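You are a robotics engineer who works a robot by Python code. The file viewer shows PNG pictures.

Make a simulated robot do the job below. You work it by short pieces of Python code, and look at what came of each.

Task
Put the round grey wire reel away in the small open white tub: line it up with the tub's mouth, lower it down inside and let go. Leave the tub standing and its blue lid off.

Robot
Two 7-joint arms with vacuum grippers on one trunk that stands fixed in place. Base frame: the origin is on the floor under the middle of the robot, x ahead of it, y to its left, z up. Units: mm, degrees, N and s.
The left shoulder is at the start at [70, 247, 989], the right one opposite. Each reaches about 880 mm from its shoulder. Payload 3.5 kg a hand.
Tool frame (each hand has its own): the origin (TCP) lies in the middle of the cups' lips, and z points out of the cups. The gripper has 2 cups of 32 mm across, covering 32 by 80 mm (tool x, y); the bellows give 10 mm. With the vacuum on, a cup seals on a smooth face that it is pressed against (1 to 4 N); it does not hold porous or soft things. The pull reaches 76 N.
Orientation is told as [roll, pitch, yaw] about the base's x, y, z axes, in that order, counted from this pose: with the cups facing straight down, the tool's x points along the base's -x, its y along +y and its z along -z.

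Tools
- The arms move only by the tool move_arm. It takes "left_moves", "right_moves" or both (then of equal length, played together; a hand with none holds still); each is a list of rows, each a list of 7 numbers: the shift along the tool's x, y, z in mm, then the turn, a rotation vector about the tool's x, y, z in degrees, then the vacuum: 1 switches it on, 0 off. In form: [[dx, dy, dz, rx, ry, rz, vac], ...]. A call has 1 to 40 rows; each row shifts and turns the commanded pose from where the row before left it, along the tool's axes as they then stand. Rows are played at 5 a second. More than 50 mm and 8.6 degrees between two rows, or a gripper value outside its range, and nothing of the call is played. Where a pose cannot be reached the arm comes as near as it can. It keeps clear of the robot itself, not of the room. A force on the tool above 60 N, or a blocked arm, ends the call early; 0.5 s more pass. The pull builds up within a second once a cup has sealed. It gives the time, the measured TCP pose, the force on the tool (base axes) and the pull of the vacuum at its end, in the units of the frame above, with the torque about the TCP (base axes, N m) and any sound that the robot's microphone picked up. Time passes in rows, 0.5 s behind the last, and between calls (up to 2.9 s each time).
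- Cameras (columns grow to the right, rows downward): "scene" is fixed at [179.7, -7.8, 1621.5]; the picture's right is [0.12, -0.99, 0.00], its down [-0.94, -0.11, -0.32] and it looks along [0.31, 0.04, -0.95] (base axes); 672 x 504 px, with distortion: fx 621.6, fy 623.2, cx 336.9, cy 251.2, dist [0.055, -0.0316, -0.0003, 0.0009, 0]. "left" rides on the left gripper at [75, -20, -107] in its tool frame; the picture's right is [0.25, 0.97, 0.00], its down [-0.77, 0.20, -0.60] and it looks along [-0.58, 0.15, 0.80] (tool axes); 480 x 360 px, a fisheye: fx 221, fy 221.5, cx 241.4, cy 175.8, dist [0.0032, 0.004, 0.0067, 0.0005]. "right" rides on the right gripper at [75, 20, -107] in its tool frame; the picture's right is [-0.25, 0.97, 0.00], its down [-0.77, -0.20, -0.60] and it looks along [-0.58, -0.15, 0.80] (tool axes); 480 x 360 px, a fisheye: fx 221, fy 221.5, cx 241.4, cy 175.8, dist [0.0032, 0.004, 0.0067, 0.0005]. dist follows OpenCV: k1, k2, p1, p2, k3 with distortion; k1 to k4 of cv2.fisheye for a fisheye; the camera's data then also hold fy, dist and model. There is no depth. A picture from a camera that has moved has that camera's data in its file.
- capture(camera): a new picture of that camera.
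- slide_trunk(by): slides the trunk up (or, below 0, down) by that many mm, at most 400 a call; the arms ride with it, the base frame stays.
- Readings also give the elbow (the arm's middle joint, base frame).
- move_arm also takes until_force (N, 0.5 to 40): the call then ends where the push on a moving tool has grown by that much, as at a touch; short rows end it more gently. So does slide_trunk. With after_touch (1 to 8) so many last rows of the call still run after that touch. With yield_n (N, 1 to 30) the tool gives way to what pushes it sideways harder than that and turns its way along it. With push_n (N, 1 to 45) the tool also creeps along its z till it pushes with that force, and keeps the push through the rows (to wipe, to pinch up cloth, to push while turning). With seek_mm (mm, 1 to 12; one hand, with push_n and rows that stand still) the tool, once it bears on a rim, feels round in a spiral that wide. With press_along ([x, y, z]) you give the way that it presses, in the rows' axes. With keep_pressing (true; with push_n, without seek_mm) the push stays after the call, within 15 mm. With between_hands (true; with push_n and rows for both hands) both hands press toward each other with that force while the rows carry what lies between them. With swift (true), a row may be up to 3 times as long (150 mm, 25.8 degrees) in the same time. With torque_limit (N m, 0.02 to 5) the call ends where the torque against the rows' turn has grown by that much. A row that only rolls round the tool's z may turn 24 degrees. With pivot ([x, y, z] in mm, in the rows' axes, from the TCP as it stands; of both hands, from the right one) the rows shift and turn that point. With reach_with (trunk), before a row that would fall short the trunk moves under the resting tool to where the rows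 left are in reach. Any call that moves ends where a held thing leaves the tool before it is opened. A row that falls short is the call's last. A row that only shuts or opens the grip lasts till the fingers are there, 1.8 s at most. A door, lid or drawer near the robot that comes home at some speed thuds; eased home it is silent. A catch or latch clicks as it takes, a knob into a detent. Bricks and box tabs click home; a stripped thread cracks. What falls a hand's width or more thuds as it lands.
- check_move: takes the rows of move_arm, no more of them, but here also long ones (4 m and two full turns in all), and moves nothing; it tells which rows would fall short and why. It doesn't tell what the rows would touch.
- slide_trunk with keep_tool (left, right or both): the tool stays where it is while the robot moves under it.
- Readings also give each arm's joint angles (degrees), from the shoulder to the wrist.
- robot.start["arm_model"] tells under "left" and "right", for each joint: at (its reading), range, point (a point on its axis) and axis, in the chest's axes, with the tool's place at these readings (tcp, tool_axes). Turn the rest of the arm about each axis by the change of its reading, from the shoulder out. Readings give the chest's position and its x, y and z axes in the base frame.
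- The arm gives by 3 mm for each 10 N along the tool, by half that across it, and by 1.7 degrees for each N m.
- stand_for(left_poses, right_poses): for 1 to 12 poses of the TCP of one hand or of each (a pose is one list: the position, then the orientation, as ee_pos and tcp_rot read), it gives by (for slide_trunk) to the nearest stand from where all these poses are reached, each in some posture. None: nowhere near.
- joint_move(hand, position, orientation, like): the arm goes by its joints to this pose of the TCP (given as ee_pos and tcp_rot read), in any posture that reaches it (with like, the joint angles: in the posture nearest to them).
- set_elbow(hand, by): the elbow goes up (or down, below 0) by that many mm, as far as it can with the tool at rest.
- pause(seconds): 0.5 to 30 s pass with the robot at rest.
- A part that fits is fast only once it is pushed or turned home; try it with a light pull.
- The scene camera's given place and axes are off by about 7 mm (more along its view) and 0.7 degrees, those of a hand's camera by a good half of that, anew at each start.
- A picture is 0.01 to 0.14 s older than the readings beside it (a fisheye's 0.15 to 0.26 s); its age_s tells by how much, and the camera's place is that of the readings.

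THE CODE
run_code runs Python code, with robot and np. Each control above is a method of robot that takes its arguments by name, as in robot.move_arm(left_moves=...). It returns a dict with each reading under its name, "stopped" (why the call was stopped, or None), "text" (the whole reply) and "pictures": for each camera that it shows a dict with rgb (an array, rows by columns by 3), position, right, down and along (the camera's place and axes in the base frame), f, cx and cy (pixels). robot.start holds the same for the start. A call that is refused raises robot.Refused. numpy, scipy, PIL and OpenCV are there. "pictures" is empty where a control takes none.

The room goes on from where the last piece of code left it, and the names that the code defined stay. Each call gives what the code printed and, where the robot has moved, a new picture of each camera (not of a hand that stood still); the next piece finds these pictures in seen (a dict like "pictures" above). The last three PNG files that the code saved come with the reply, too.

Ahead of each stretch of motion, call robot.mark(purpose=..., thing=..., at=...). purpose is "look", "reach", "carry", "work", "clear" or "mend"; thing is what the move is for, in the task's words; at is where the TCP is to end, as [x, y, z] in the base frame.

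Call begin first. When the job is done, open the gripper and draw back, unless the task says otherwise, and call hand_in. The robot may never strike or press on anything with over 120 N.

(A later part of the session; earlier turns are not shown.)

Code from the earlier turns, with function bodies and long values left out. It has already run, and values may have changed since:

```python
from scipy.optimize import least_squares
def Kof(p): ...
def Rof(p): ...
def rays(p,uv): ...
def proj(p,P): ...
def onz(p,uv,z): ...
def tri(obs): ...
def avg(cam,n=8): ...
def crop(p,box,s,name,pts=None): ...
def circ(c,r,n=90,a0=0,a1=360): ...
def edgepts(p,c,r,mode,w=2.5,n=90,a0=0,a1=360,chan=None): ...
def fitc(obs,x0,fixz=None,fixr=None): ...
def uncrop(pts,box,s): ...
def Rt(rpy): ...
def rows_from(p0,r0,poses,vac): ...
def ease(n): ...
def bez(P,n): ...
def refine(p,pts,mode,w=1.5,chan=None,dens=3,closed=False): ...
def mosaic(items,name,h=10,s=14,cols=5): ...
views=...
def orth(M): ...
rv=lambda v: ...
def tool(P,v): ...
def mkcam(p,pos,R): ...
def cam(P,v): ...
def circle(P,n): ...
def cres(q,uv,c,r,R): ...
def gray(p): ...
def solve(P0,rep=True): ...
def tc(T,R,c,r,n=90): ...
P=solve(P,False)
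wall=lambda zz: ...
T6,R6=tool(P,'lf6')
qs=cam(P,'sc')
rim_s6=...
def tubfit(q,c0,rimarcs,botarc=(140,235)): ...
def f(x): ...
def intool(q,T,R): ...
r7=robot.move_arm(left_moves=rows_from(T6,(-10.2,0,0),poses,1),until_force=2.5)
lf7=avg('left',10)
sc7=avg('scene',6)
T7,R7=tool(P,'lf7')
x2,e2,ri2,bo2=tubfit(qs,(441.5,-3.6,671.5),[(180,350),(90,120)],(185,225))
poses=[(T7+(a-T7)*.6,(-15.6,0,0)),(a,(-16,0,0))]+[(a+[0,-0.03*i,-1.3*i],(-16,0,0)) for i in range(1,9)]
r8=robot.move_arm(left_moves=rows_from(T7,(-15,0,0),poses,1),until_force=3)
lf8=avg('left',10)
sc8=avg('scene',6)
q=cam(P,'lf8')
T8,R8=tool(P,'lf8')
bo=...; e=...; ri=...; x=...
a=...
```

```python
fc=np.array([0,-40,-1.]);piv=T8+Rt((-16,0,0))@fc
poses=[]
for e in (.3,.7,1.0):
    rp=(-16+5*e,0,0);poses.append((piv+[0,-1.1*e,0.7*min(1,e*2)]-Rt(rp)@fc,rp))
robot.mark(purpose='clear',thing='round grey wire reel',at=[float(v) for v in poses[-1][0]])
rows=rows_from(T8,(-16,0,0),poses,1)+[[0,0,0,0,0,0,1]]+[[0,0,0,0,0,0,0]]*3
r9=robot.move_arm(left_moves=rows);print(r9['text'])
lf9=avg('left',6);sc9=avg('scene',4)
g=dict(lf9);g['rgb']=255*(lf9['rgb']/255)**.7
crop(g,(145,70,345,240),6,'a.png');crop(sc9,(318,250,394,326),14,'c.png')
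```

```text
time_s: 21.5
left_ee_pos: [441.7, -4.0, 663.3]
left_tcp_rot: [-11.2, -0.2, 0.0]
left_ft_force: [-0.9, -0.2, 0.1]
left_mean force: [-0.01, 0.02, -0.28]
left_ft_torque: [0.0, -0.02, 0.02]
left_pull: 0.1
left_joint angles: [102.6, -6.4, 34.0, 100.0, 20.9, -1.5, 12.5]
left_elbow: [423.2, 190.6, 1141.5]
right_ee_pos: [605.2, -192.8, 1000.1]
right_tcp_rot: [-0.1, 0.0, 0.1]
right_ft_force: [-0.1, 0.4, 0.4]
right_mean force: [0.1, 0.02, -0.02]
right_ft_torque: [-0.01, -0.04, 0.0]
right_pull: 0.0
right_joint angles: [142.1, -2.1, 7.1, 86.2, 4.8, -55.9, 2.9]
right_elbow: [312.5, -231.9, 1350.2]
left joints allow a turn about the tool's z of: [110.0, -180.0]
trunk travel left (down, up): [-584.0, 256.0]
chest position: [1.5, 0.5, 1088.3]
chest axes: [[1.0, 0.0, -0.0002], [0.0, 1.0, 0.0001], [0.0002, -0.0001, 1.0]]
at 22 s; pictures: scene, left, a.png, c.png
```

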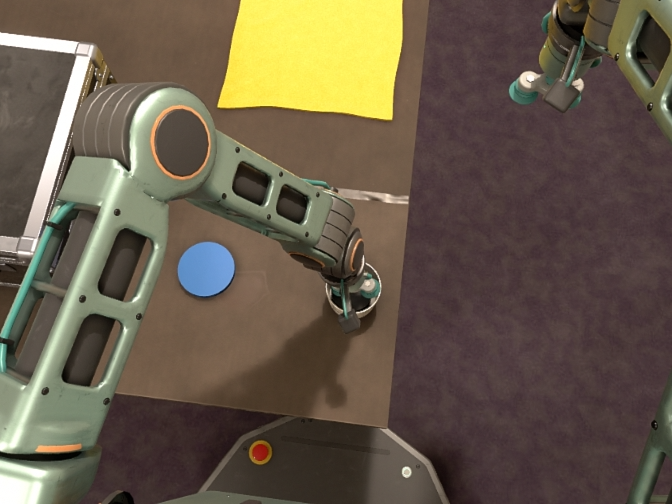

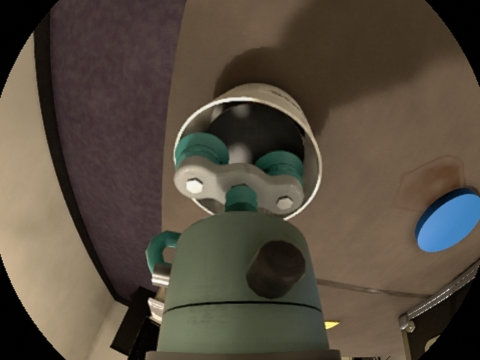

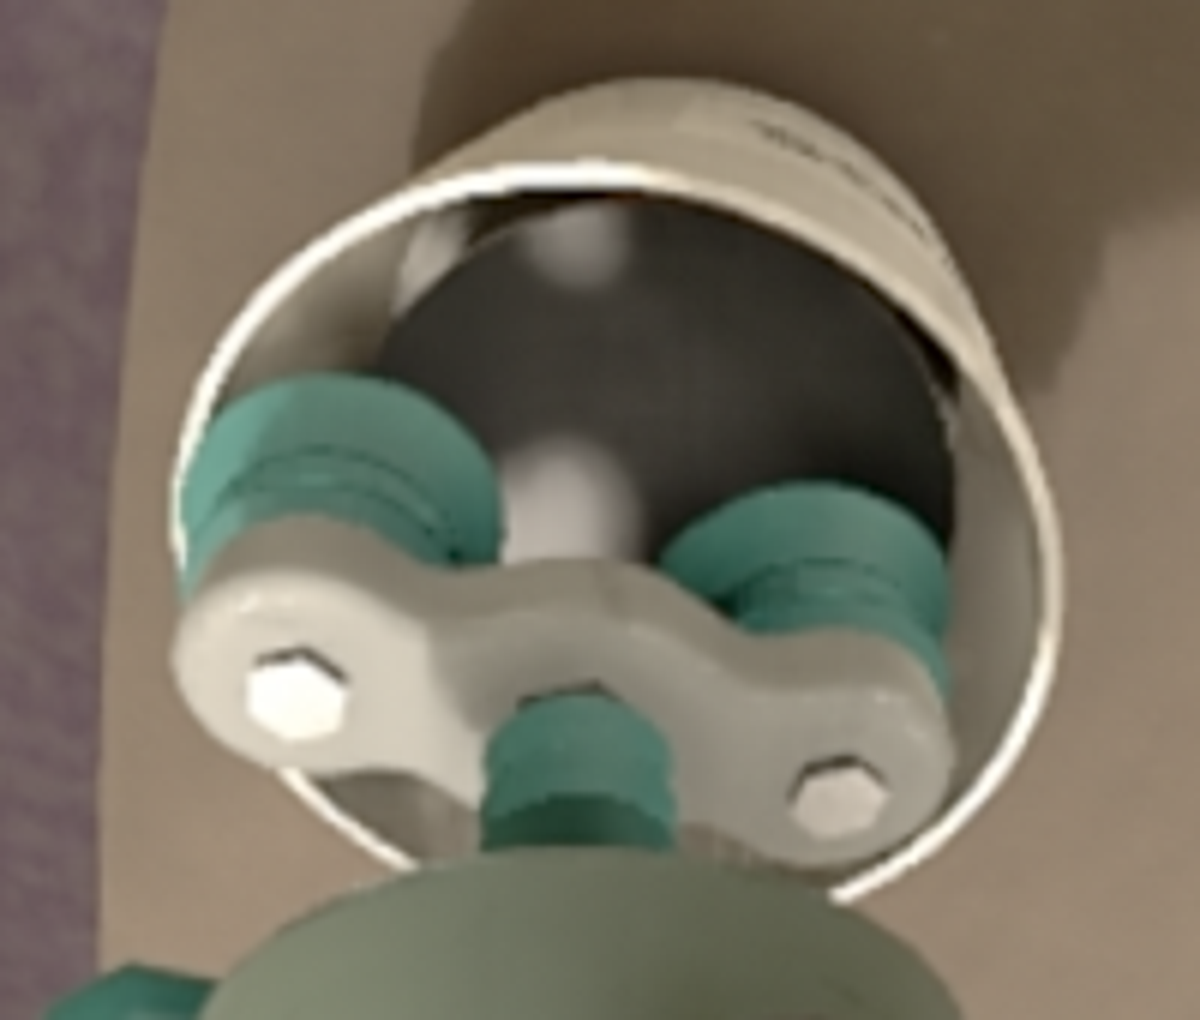

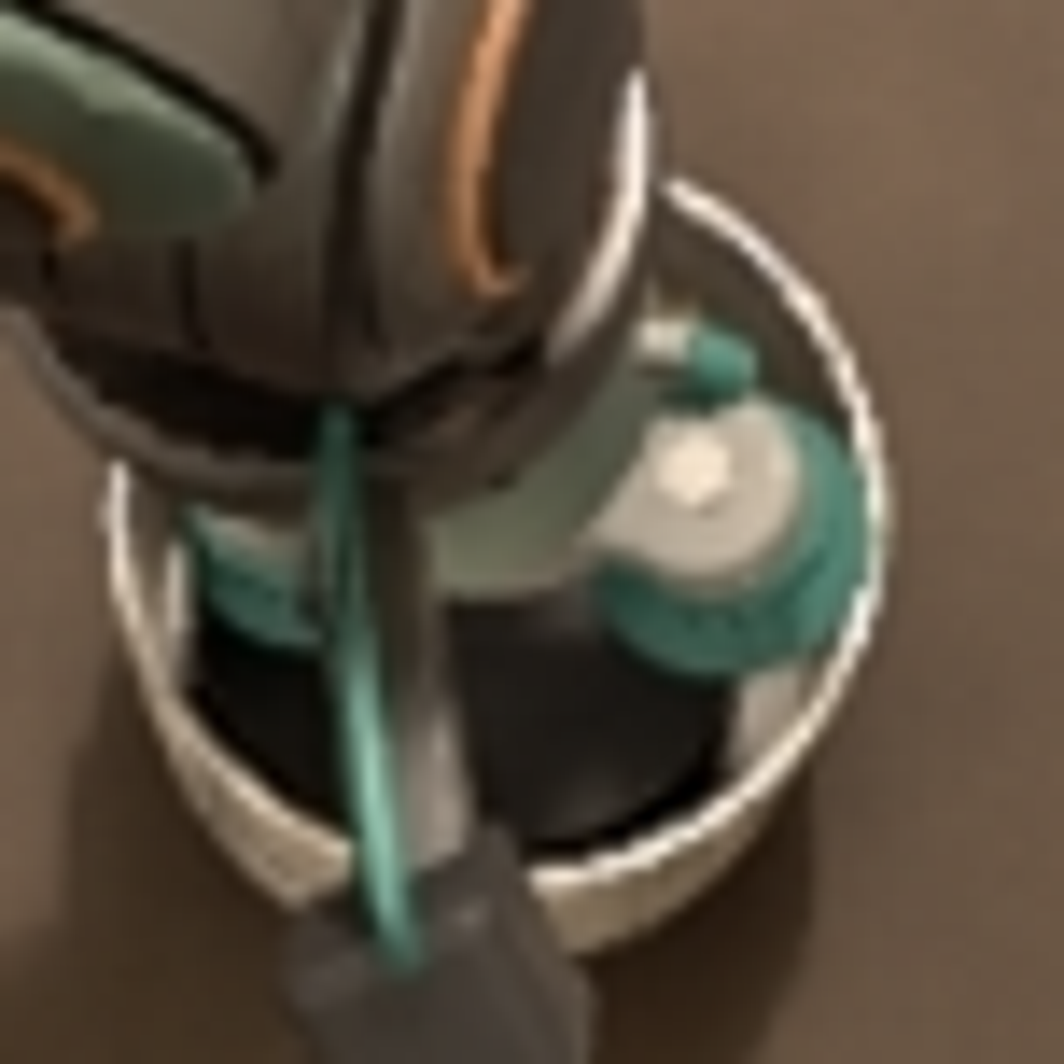

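```python
T9=np.array(r9['left_ee_pos']);end=np.array([430,60,800.])
robot.mark(purpose='clear',thing='small open white tub',at=end.tolist())
path=bez([T9,T9+[0,0,70],T9+[0,10,100],end],10)
poses=[(p,(-11*(1-np.clip((p[2]-680)/120,0,1)),0,0)) for p in path]
rows=rows_from(T9,(-11,0,0),poses,0)
c=robot.check_move(left_moves=rows);print(c['text'])
if 'every row' in c['text']:
    r10=robot.move_arm(left_moves=rows+[[0,0,0,0,0,0,0]]);print(r10['text'])
    lf10=avg('left',8);sc10=avg('scene',6)
    views['lf10']=(lf10,'l',(r10['left_ee_pos'],r10['left_tcp_rot']));P['lf10']=np.zeros(6);q=cam(P,'lf10')
    u,v=proj(q,[441,0,660])[0].astype(int);print(u,v)
    crop(lf10,(u-55,v-55,u+55,v+55),9,'a.png');crop(sc10,(318,250,394,326),14,'c.png')
```

```text
every row is in reach
time_s: 24.1
left_ee_pos: [430.2, 59.6, 798.9]
left_tcp_rot: [0.0, 0.0, 0.2]
left_ft_force: [0.9, 1.0, -0.9]
left_ft_torque: [-0.01, 0.01, -0.01]
left_pull: 0.1
left_joint angles: [125.4, -2.5, 38.0, 115.8, 29.8, -13.5, 18.6]
left_elbow: [377.9, 213.3, 1275.4]
right_ee_pos: [605.3, -192.7, 1000.1]
right_tcp_rot: [-0.1, 0.0, 0.1]
right_ft_force: [-0.1, -0.4, -0.1]
right_ft_torque: [0.02, 0.01, 0.03]
right_pull: 0.1
right_joint angles: [142.1, -2.1, 7.1, 86.2, 4.8, -55.9, 2.9]
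right_elbow: [312.5, -231.9, 1350.2]
left joints allow a turn about the tool's z of: [170.0, -160.0]
trunk travel left (down, up): [-584.0, 256.0]
chest position: [1.5, 0.7, 1088.2]
chest axes: [[1.0, 0.0, -0.0002], [0.0, 1.0, -0.0001], [0.0002, 0.0001, 1.0]]
188 94
at 24 s; pictures: scene, left, a.png, c.png
```

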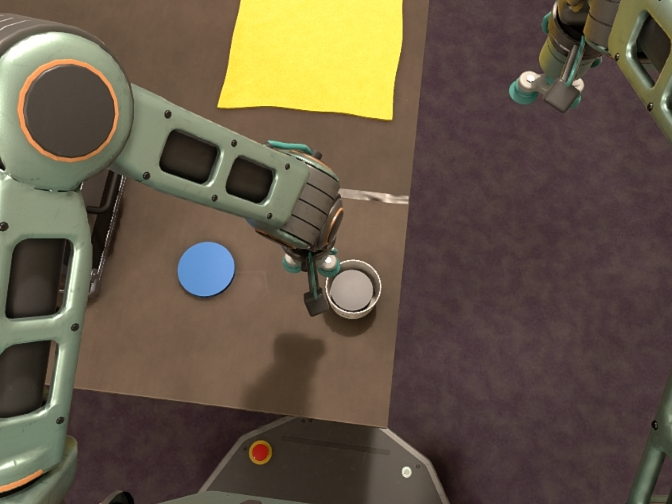

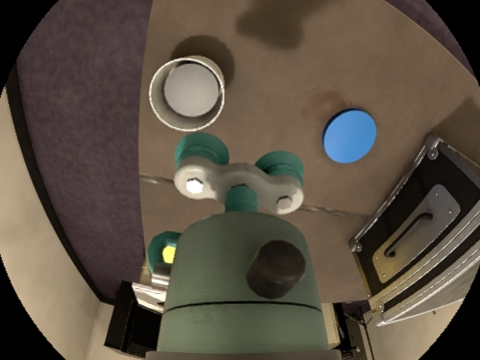

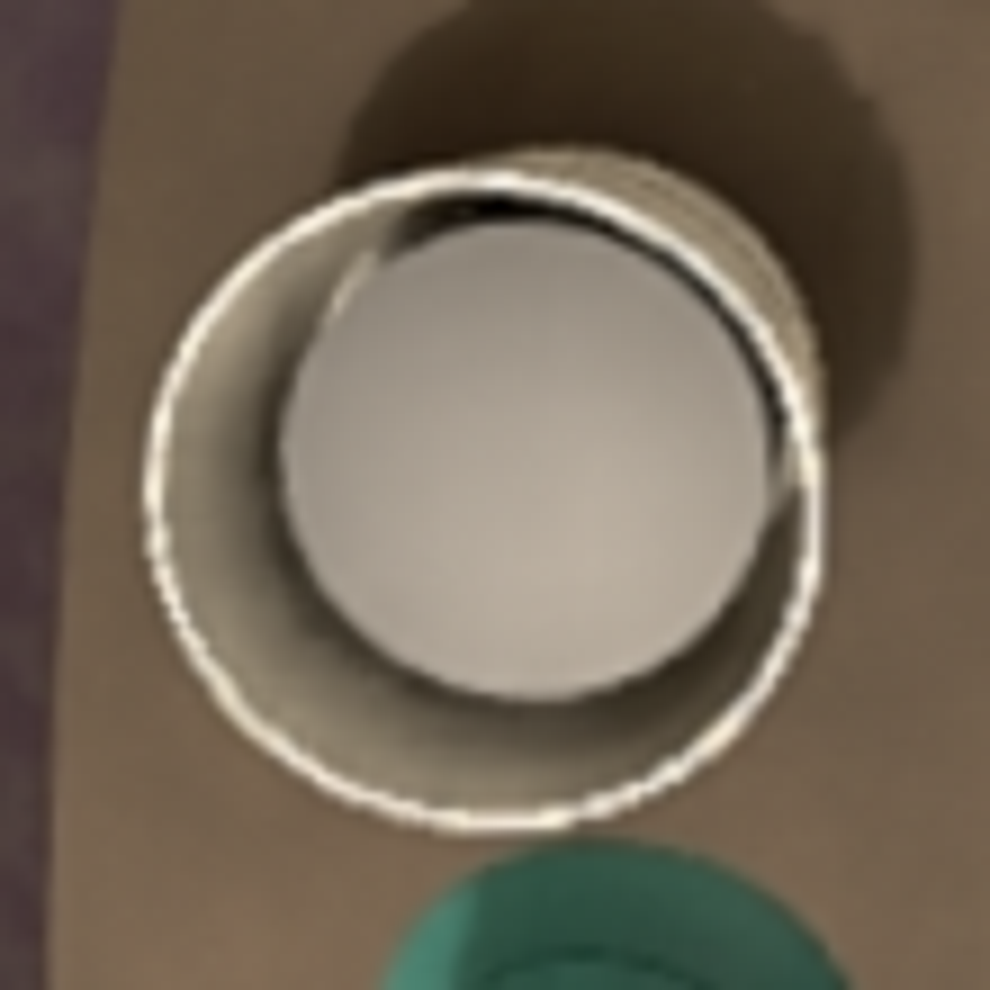

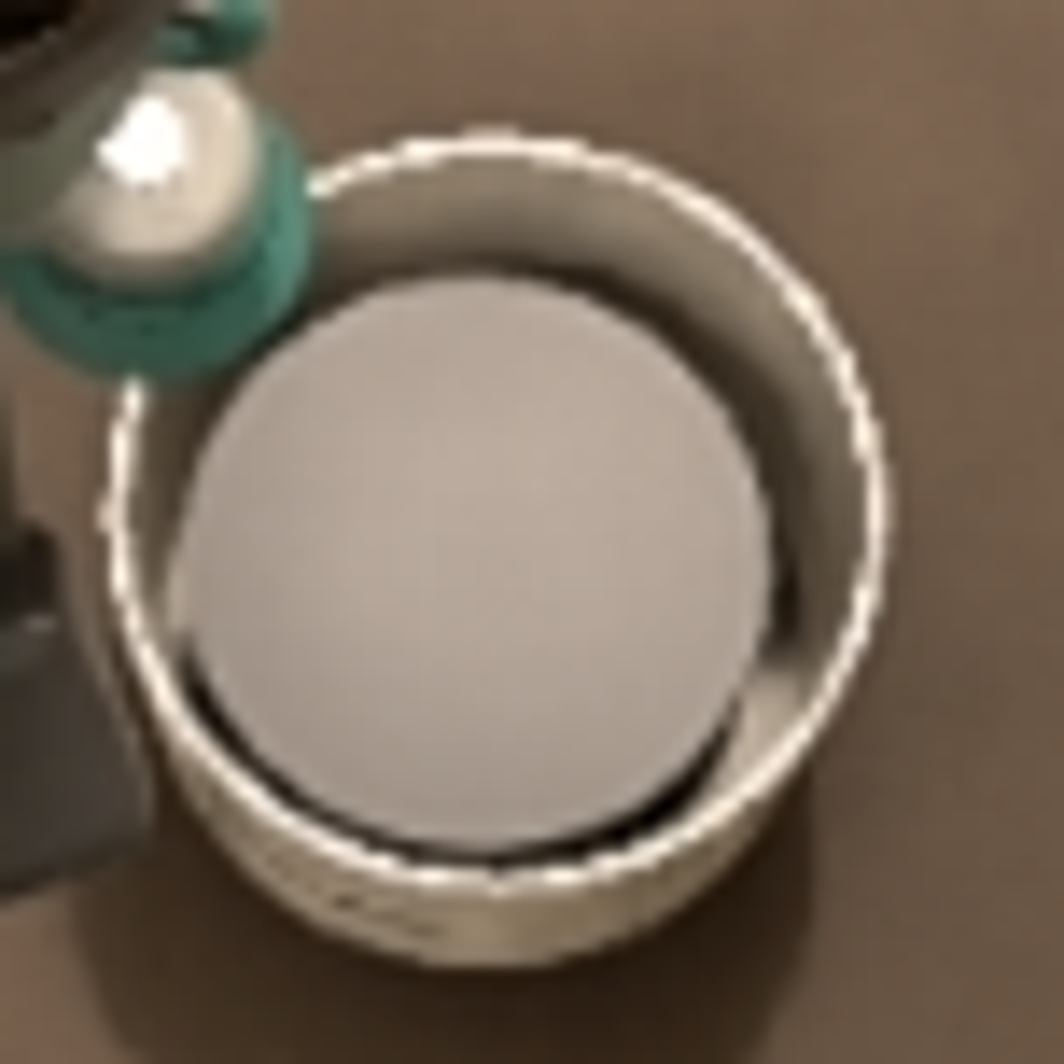

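```python
qs10=dict(qs);qs10['rgb']=sc10['rgb']
for nm,c0,rad,mode,arcs in (('rim',[440,-.5,671.5],42.89,'ridge',(70,375)),('reel',[441.5,1,645],34.1,'fall',(0,360))):
    c0=np.array(c0,float)
    for i in range(3):
        a=edgepts(q,c0,rad,mode,w=2,n=60);b=edgepts(qs10,c0,rad,mode,w=1.5,n=60,a0=arcs[0],a1=arcs[1])
        s=least_squares(lambda x:np.r_[cres(q,a,x[:3],x[5],rv([x[3],x[4],0])),cres(qs10,b,x[:3]+[x[6],x[7],0],x[5],rv([x[3],x[4],0])),x[6:]],[*c0,0,0,rad,0,0],loss='soft_l1',f_scale=.3);c0=s.x[:3]
    print(nm,s.x.round(2),np.median(abs(s.fun)).round(2))
```

```text
rim [440.31  -1.57 668.72  -0.6   -0.13  43.18   0.52   1.1 ] 0.1
reel [439.52  -0.23 647.3    0.24  -0.33  34.15   0.74   1.35] 0.1
at 24 s; pictures: none, as the robot has not moved
```

Request:
hand_in()

```text
Handed in.
```

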